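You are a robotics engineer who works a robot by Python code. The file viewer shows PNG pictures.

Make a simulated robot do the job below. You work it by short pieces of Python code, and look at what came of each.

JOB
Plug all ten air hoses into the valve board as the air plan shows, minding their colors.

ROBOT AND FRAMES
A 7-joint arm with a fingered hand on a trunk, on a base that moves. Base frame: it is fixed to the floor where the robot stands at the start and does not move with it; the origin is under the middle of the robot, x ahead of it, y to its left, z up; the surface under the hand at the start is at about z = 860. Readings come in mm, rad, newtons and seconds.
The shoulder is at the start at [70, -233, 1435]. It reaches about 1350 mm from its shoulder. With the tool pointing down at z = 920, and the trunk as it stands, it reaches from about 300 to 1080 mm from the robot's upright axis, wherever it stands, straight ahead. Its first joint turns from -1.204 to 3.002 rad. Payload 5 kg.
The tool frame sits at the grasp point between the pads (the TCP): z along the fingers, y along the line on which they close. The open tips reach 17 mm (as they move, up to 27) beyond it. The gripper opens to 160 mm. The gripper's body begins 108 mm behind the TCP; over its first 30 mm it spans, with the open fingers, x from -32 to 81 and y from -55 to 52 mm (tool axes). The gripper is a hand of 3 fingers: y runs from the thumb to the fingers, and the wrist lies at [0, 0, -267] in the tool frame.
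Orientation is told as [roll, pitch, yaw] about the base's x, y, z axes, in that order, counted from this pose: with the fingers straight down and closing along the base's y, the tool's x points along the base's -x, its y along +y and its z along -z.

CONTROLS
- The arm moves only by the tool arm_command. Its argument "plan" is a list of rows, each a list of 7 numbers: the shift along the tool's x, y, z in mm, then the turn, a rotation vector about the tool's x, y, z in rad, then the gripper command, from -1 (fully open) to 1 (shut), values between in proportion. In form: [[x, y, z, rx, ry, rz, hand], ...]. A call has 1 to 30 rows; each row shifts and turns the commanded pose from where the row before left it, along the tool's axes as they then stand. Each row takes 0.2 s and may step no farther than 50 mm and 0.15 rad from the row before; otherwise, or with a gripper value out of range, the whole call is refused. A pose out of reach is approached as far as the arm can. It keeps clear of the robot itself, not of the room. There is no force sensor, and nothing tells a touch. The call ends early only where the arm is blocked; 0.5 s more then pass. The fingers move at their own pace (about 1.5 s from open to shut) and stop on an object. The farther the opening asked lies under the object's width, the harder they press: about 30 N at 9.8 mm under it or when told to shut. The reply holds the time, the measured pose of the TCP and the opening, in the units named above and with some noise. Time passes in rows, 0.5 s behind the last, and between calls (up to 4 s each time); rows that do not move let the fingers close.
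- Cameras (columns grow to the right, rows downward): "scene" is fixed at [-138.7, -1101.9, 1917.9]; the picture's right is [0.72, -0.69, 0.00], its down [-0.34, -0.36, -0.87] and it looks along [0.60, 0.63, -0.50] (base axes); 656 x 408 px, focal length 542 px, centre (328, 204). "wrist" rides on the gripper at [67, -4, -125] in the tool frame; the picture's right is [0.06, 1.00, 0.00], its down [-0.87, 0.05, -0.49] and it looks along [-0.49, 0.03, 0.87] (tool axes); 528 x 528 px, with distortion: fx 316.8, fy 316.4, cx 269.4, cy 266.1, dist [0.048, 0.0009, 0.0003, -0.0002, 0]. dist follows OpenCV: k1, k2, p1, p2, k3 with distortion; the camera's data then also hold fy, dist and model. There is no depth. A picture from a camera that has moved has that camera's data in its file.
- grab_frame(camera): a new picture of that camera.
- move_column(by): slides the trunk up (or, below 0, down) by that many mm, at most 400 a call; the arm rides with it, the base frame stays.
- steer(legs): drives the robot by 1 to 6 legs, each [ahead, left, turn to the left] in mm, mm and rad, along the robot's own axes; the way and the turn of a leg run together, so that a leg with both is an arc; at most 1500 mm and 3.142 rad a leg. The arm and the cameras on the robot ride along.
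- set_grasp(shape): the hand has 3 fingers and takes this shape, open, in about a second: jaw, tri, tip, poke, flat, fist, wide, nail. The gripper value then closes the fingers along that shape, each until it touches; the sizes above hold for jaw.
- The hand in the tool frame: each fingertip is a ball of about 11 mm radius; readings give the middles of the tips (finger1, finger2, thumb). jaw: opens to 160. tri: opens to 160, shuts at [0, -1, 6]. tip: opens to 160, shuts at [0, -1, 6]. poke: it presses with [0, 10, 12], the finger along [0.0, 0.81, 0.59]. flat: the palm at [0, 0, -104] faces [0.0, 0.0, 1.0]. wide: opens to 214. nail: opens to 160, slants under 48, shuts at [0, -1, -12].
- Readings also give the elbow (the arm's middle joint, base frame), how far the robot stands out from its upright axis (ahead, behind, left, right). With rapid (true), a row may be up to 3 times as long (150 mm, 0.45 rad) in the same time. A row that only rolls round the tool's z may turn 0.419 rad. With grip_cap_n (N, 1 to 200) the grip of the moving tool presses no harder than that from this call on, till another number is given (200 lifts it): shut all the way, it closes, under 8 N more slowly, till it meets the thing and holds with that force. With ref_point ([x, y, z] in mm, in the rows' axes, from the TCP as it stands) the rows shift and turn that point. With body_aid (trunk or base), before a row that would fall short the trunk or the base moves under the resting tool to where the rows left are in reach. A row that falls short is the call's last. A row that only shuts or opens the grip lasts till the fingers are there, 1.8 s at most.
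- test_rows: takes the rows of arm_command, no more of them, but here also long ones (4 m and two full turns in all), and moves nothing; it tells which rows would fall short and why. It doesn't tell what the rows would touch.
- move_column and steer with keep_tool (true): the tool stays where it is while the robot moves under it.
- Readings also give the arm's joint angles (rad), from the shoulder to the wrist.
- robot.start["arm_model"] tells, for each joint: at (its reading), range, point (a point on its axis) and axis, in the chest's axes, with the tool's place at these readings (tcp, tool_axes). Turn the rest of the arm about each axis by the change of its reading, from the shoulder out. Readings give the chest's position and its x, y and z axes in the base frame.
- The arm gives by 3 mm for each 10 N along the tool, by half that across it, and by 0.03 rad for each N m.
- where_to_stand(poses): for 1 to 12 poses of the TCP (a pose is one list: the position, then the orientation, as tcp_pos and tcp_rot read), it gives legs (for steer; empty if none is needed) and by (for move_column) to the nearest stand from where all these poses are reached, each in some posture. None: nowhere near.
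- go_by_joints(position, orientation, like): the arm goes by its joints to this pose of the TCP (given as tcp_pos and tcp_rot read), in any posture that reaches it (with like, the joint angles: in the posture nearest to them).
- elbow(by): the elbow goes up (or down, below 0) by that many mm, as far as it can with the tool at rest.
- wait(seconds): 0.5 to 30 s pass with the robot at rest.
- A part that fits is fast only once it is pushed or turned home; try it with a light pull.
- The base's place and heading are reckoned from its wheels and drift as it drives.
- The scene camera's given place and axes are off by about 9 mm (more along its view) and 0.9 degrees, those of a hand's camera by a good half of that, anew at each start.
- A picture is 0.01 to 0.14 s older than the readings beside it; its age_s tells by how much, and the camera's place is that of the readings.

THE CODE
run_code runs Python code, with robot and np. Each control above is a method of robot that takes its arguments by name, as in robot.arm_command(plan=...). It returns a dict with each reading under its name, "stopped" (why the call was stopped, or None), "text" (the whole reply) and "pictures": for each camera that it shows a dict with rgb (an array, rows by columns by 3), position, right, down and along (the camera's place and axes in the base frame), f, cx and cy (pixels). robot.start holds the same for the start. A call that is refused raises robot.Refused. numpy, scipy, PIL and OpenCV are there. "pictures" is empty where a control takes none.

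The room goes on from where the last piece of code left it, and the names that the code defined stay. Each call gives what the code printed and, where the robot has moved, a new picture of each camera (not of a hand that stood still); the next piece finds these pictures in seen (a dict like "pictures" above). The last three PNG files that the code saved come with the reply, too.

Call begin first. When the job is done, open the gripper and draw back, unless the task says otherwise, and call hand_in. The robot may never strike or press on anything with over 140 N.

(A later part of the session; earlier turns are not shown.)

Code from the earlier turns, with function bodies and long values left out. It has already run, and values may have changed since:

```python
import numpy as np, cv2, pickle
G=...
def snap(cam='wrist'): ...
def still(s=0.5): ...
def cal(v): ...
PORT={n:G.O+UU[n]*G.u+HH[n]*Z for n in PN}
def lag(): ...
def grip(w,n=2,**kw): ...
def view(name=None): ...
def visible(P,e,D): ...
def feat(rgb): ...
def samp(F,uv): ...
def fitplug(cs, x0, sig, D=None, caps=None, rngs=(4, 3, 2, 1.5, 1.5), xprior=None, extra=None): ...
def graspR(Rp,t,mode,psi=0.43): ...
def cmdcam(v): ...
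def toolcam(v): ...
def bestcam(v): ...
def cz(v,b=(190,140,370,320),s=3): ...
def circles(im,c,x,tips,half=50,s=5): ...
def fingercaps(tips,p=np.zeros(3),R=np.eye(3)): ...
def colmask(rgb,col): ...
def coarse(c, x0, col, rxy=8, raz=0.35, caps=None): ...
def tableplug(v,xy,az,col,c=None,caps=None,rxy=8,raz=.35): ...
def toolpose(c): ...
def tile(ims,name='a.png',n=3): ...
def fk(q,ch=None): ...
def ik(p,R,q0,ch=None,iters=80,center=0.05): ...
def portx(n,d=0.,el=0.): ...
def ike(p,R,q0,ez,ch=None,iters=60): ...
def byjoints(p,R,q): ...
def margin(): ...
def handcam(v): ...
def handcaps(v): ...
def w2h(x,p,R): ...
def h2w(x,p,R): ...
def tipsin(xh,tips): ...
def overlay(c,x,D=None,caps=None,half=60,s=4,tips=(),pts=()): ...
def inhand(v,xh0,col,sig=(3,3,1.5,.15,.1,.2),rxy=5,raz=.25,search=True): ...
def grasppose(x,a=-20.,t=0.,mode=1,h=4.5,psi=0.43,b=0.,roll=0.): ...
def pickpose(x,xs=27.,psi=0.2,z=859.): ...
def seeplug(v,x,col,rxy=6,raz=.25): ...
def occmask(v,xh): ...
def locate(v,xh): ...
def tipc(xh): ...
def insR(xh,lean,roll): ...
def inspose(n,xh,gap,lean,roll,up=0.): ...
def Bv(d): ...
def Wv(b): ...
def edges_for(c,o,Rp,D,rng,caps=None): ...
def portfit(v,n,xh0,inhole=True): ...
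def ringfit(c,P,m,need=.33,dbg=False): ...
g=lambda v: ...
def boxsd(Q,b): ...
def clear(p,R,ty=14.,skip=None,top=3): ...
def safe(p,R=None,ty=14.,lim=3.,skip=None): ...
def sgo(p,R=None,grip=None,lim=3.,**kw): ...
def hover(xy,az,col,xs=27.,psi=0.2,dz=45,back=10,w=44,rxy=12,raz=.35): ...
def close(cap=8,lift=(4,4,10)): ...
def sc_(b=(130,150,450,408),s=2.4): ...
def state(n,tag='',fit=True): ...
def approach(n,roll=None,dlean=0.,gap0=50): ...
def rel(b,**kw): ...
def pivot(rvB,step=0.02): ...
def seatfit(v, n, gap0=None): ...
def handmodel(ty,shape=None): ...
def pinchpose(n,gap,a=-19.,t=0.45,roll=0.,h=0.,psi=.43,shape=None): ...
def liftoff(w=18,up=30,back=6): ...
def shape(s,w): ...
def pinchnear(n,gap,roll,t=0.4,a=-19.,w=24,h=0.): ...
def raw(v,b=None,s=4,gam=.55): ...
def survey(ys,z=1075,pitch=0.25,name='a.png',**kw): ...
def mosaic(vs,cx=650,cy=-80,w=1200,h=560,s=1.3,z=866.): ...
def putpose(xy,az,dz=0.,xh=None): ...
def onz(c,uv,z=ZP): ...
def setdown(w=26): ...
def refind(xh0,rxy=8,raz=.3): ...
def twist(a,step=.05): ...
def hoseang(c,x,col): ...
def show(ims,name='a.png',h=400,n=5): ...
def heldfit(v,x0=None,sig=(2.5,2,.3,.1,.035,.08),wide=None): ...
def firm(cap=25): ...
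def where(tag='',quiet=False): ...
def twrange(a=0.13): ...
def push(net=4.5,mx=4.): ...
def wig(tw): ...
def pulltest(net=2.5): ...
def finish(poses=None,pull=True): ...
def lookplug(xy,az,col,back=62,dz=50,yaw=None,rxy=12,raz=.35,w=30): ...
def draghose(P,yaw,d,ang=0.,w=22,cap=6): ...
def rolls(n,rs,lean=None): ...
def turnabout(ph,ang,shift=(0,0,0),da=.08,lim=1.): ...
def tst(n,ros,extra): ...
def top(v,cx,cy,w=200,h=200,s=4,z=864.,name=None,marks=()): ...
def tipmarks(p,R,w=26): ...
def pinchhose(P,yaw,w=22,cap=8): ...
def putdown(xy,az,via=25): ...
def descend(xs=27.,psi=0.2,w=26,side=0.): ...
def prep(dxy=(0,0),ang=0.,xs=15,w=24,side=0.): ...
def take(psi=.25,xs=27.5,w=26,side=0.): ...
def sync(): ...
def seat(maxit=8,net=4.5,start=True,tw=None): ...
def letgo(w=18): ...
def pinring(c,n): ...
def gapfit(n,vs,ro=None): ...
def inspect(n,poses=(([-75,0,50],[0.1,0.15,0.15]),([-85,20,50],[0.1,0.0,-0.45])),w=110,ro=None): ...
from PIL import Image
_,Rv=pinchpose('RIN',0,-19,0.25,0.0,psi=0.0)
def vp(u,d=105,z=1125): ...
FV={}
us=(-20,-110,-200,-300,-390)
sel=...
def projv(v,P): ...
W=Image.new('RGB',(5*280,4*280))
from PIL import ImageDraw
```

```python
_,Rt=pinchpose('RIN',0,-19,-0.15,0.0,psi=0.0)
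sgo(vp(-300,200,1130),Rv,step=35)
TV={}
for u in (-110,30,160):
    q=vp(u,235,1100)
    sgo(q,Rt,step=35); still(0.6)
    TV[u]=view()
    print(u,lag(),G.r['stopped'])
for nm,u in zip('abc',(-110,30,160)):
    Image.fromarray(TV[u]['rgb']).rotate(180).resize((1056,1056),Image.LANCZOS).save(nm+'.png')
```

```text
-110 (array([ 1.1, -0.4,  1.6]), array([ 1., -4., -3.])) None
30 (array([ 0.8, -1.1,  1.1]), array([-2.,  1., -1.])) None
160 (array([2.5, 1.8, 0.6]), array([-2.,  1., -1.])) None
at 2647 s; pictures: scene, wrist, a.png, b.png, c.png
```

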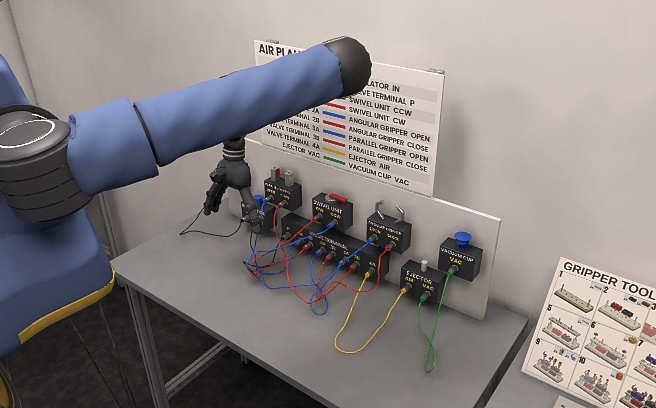

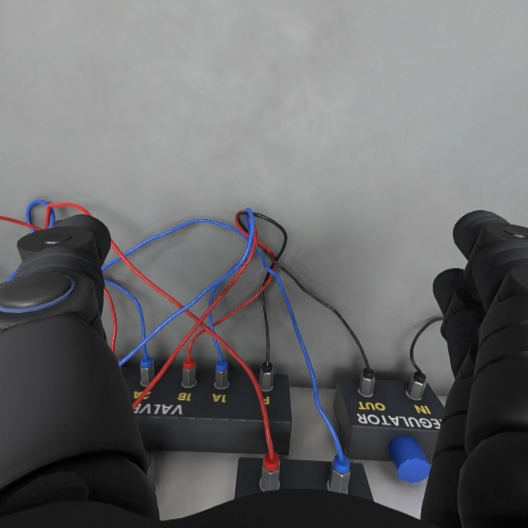

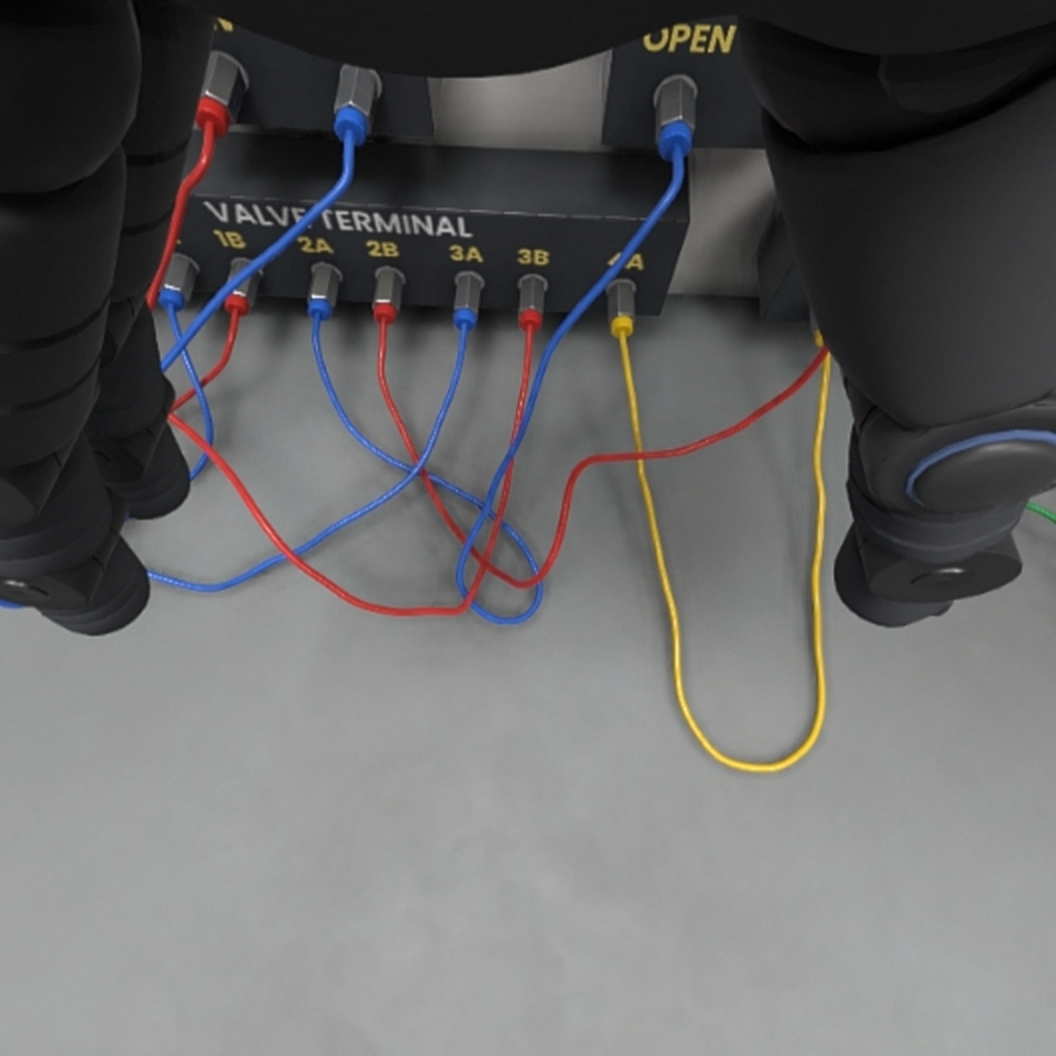

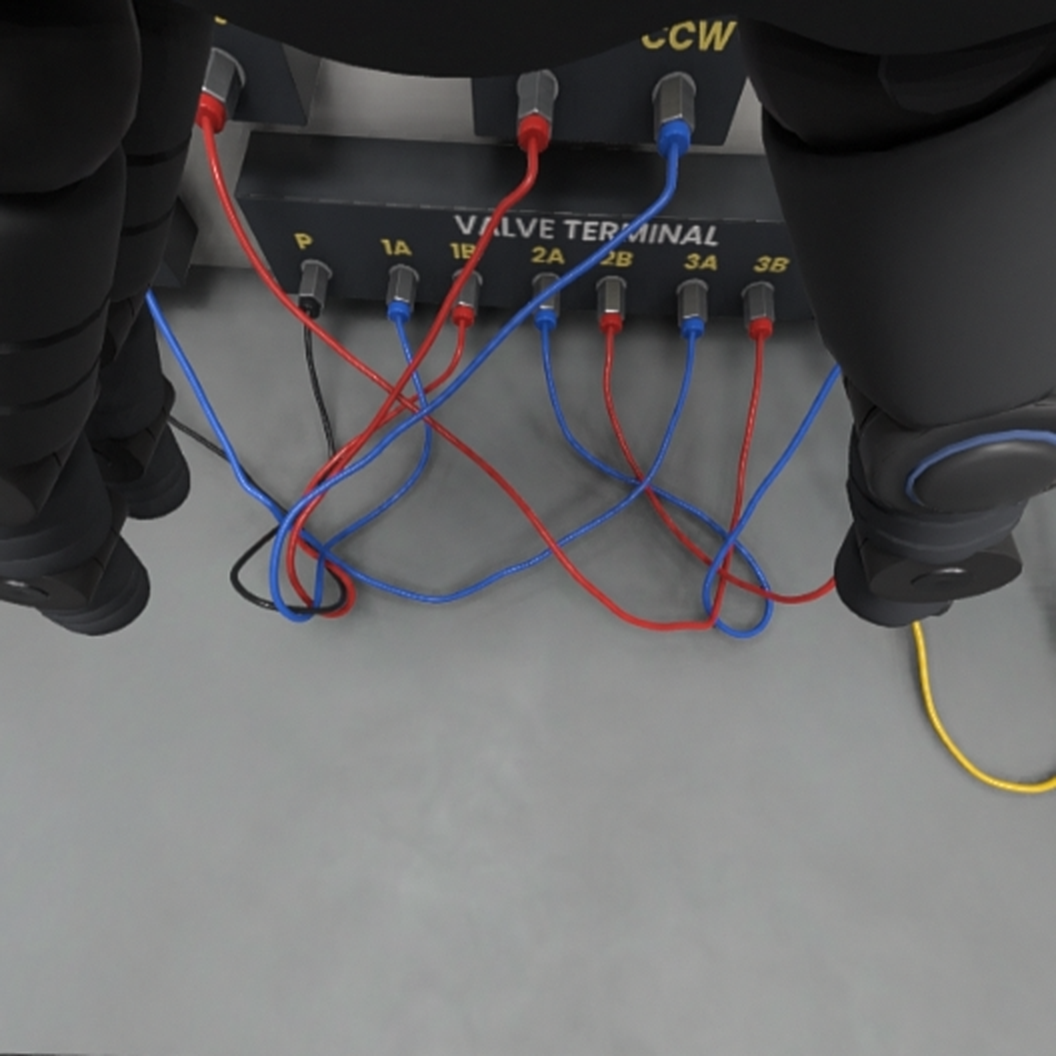

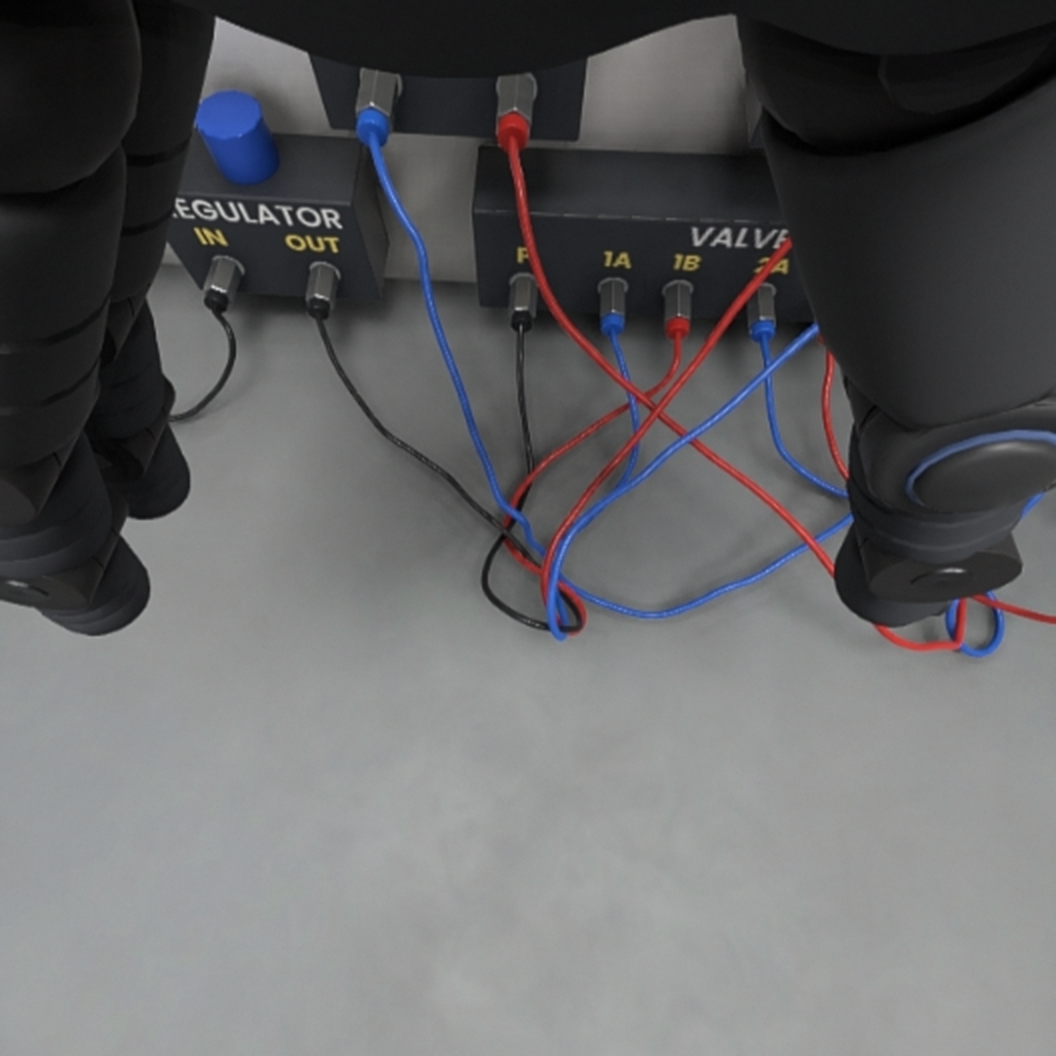

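```python
_,Rp=pinchpose('RIN',0,-19,0.0,0.0,psi=0.0)
sgo(np.array([520.,-60,1150]),Rp,step=35); still(0.5)
sgo(np.array([470.,-330,1130]),Rp,step=35); still(3)
print(lag(),G.r['width'],G.r['tcp_pos'],G.r['stopped'])
s=snap('scene')
Image.fromarray(s['rgb']).resize((1640,1020),Image.LANCZOS).save('a.png')
s0=robot.start['pictures']['scene']['rgb']
Image.fromarray(s0).resize((1640,1020),Image.LANCZOS).save('b.png')
```

```text
(array([ 0.1, -1.9,  0.5]), array([-2.,  4.,  5.])) 159.9 [470.1, -331.9, 1130.5] None
at 2655 s; pictures: scene, wrist, a.png, b.png
```

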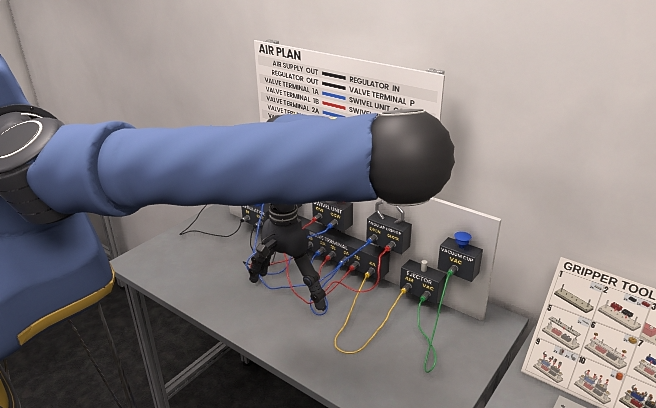

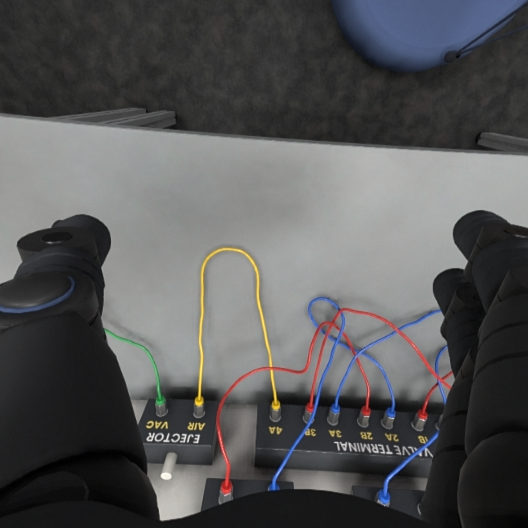

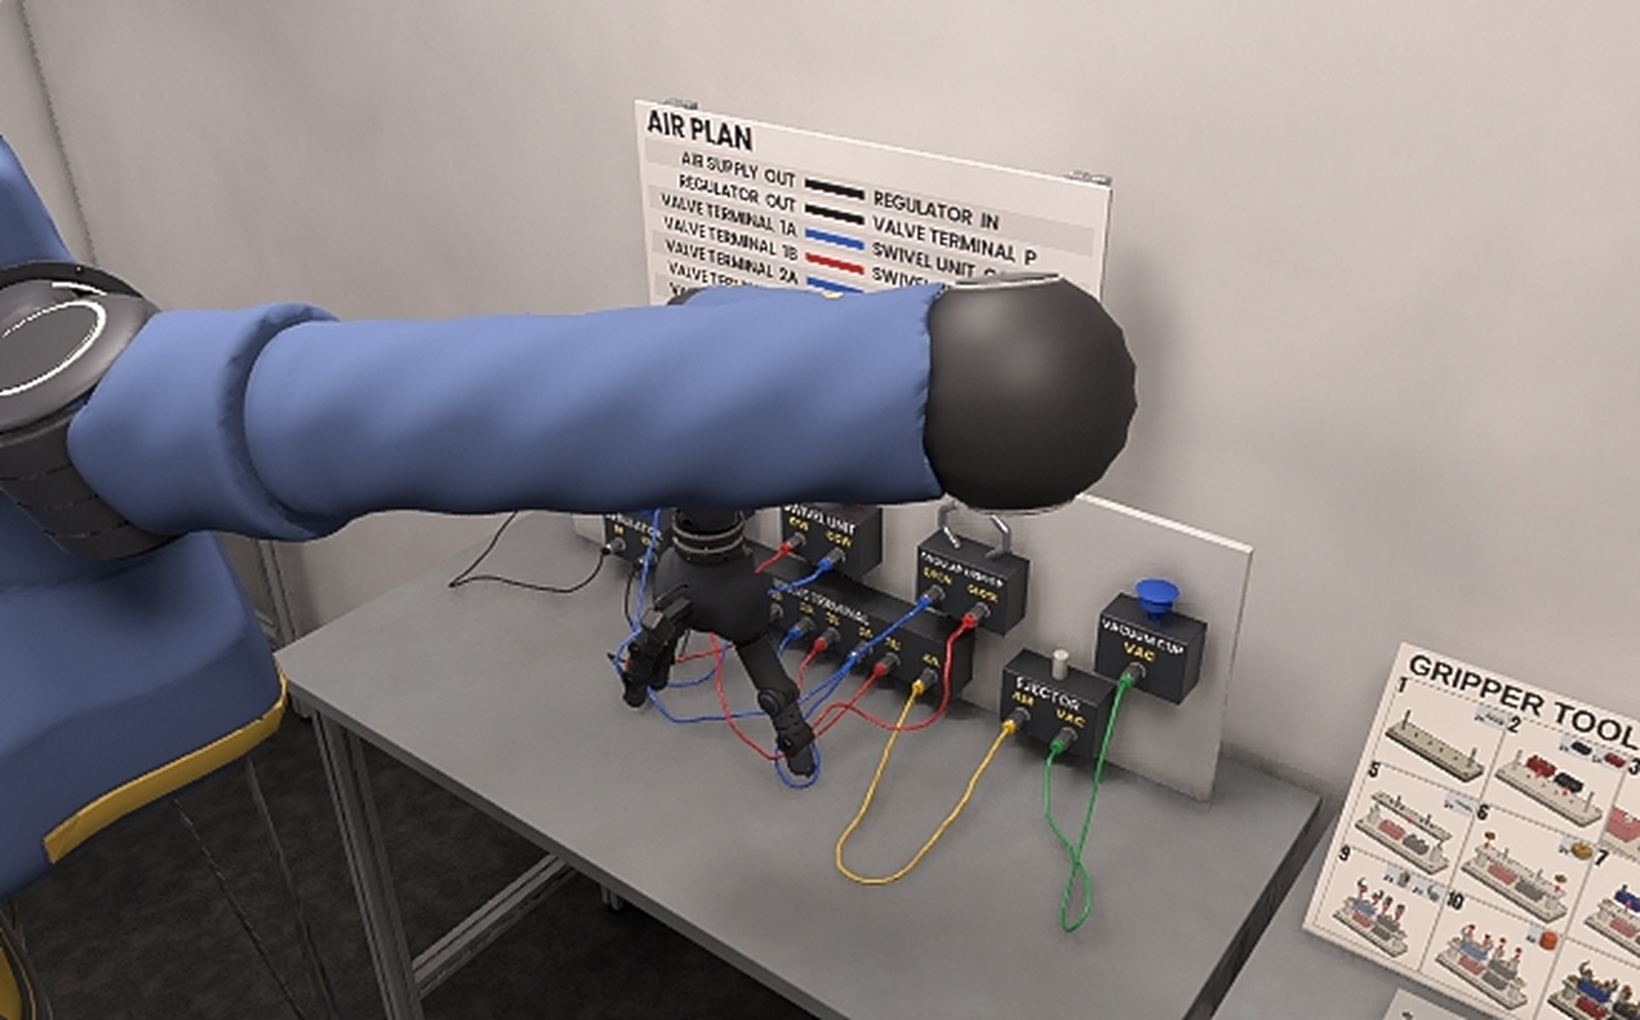

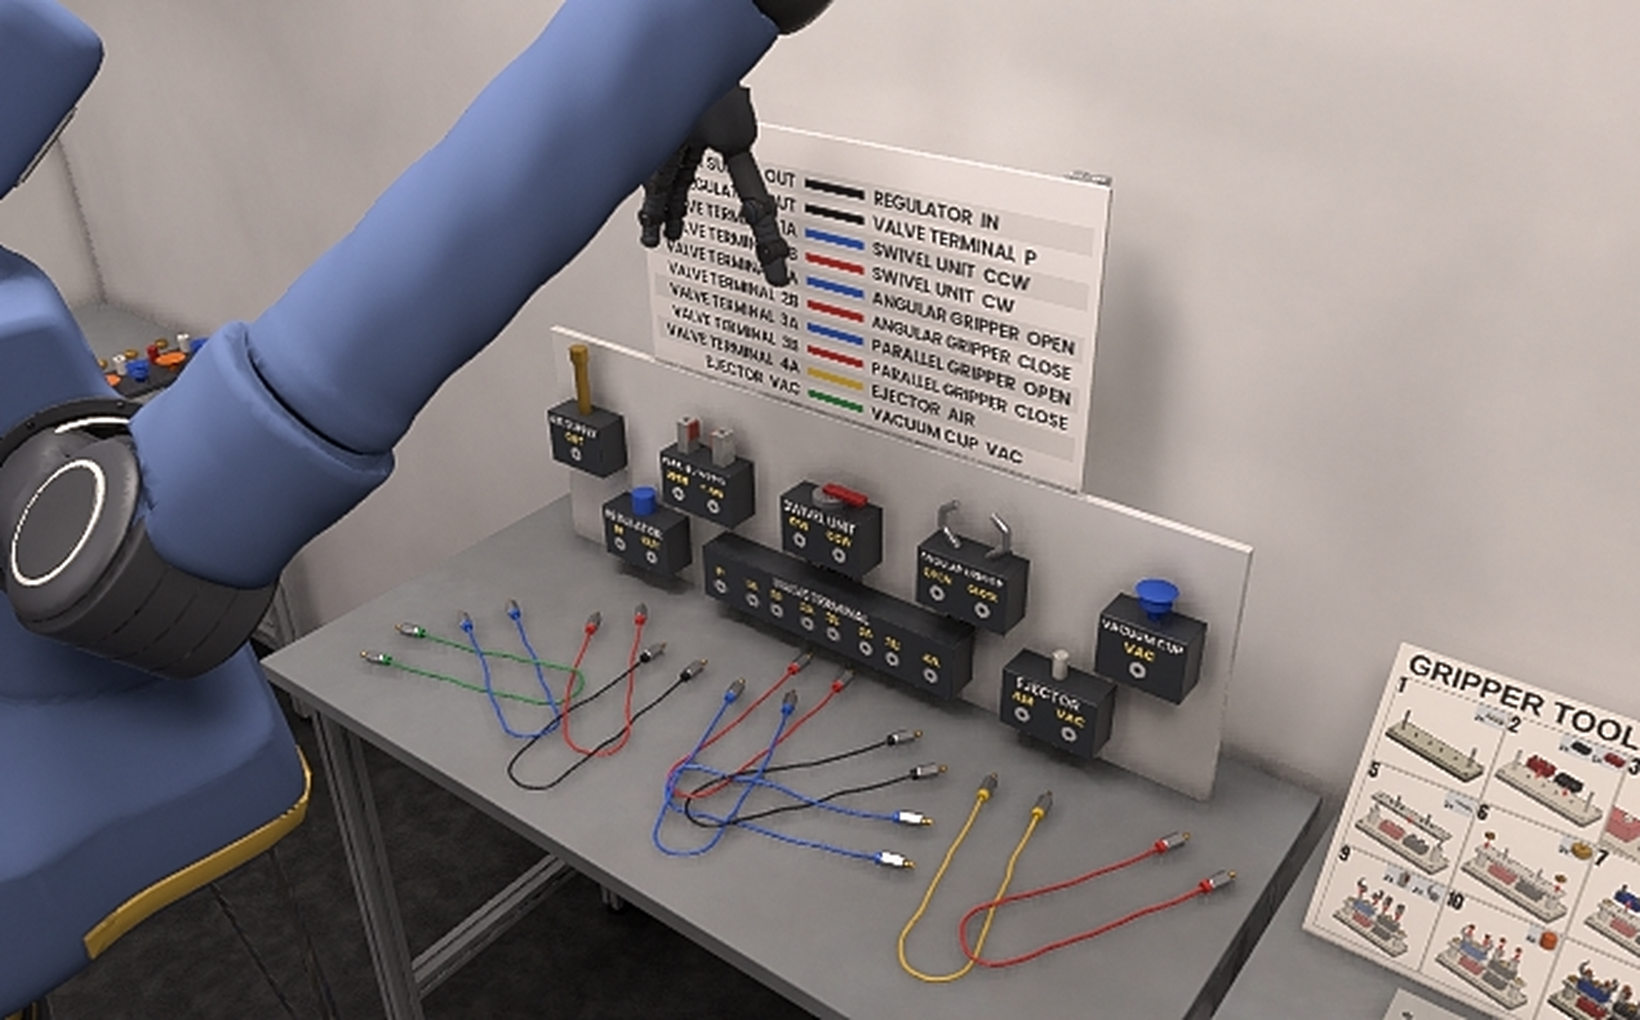

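```python
print(robot.start['tcp_pos'],robot.start['tcp_rot'])
sgo(np.array([520.,-120,1330]),Rp,step=35); still(0.5)
sgo(np.array([540.,0,1380]),Rp,step=35); still(3)
print(lag(),G.r['width'],G.r['tcp_pos'],G.r['stopped'])
s=snap('scene')
Image.fromarray(s['rgb']).resize((1640,1020),Image.LANCZOS).save('a.png')
```

```text
[728.0, -48.6, 1437.4] [0.001, -0.001, -0.001]
(array([-1.2,  1.1,  1.4]), array([1., 2., 3.])) 159.9 [538.8, 1.1, 1381.4] None
at 2663 s; pictures: scene, wrist, a.png
```

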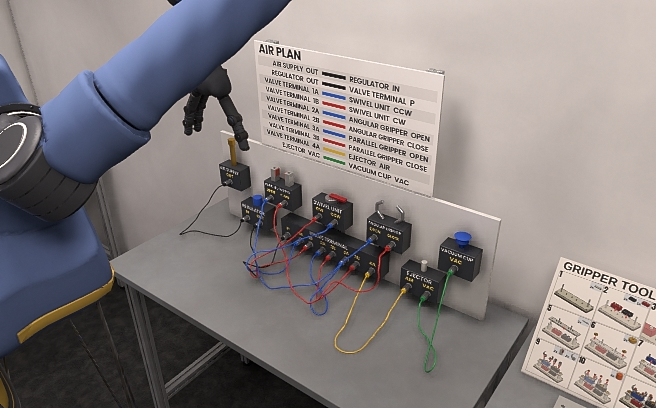

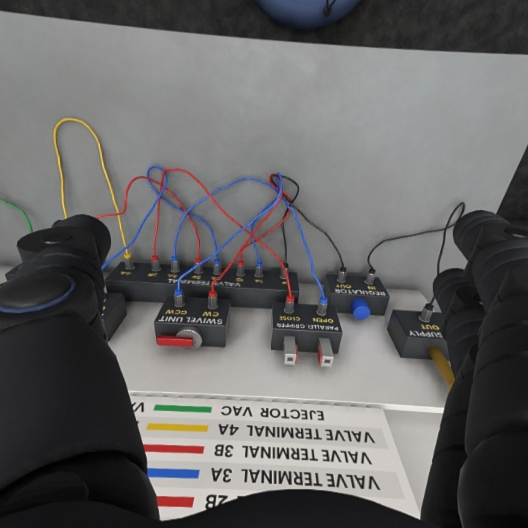

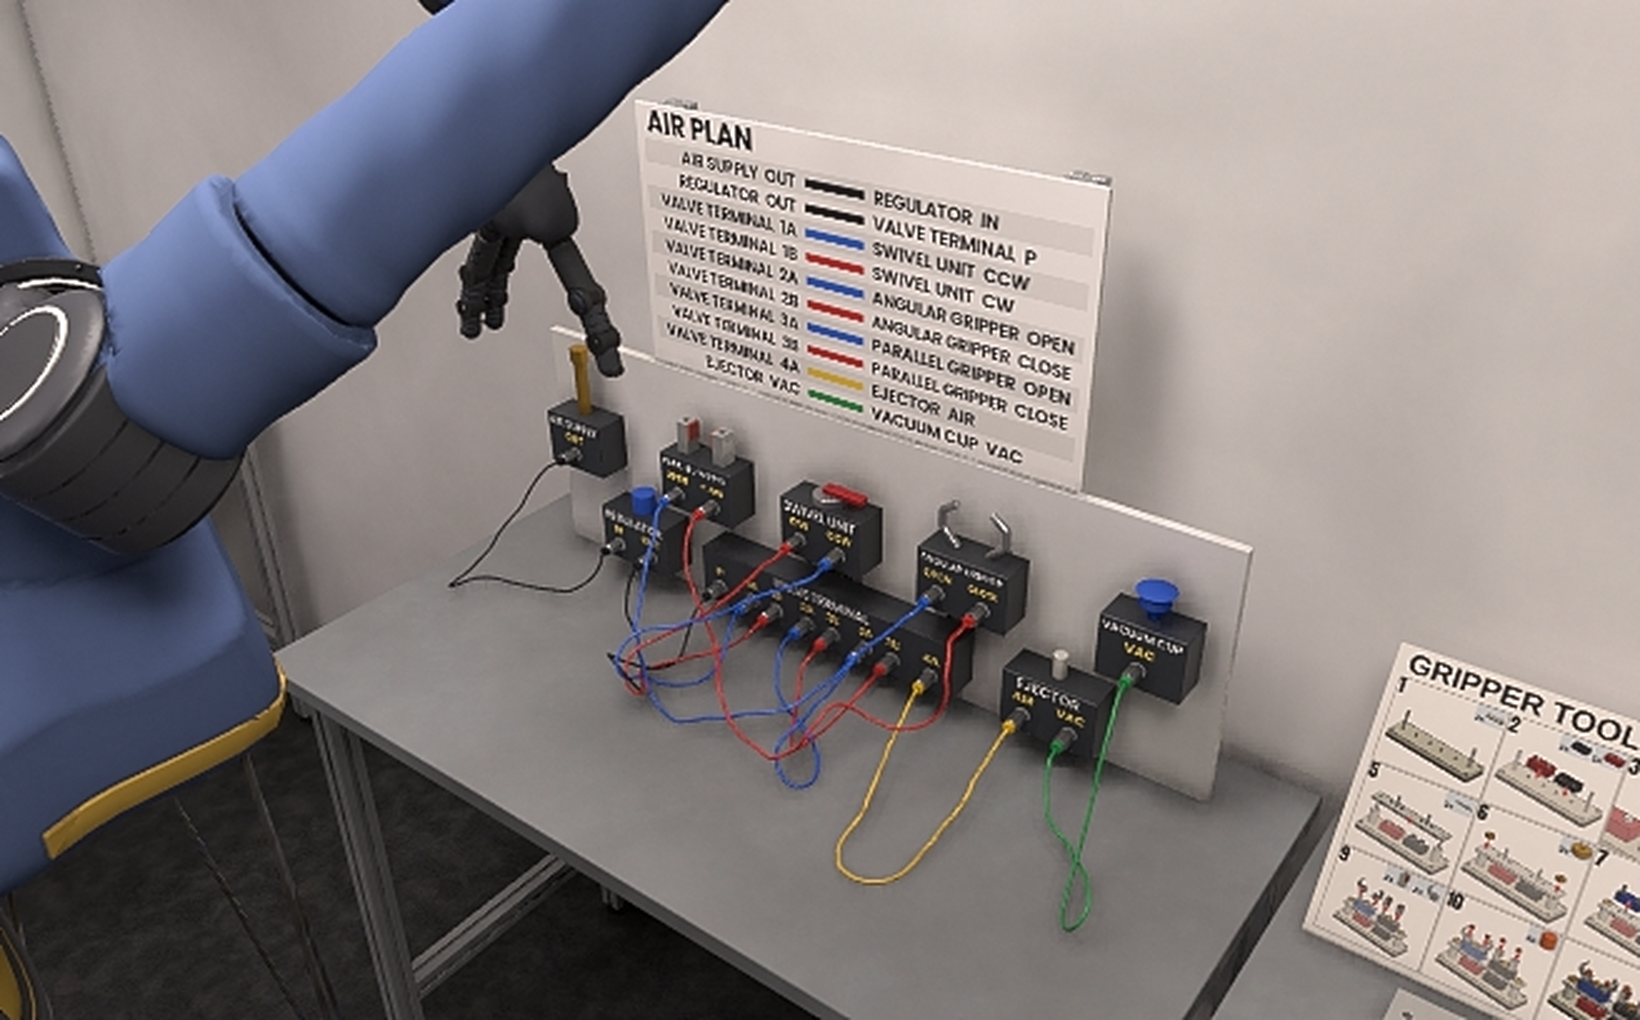

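Request:
hand_in()

```text
Handed in.
```

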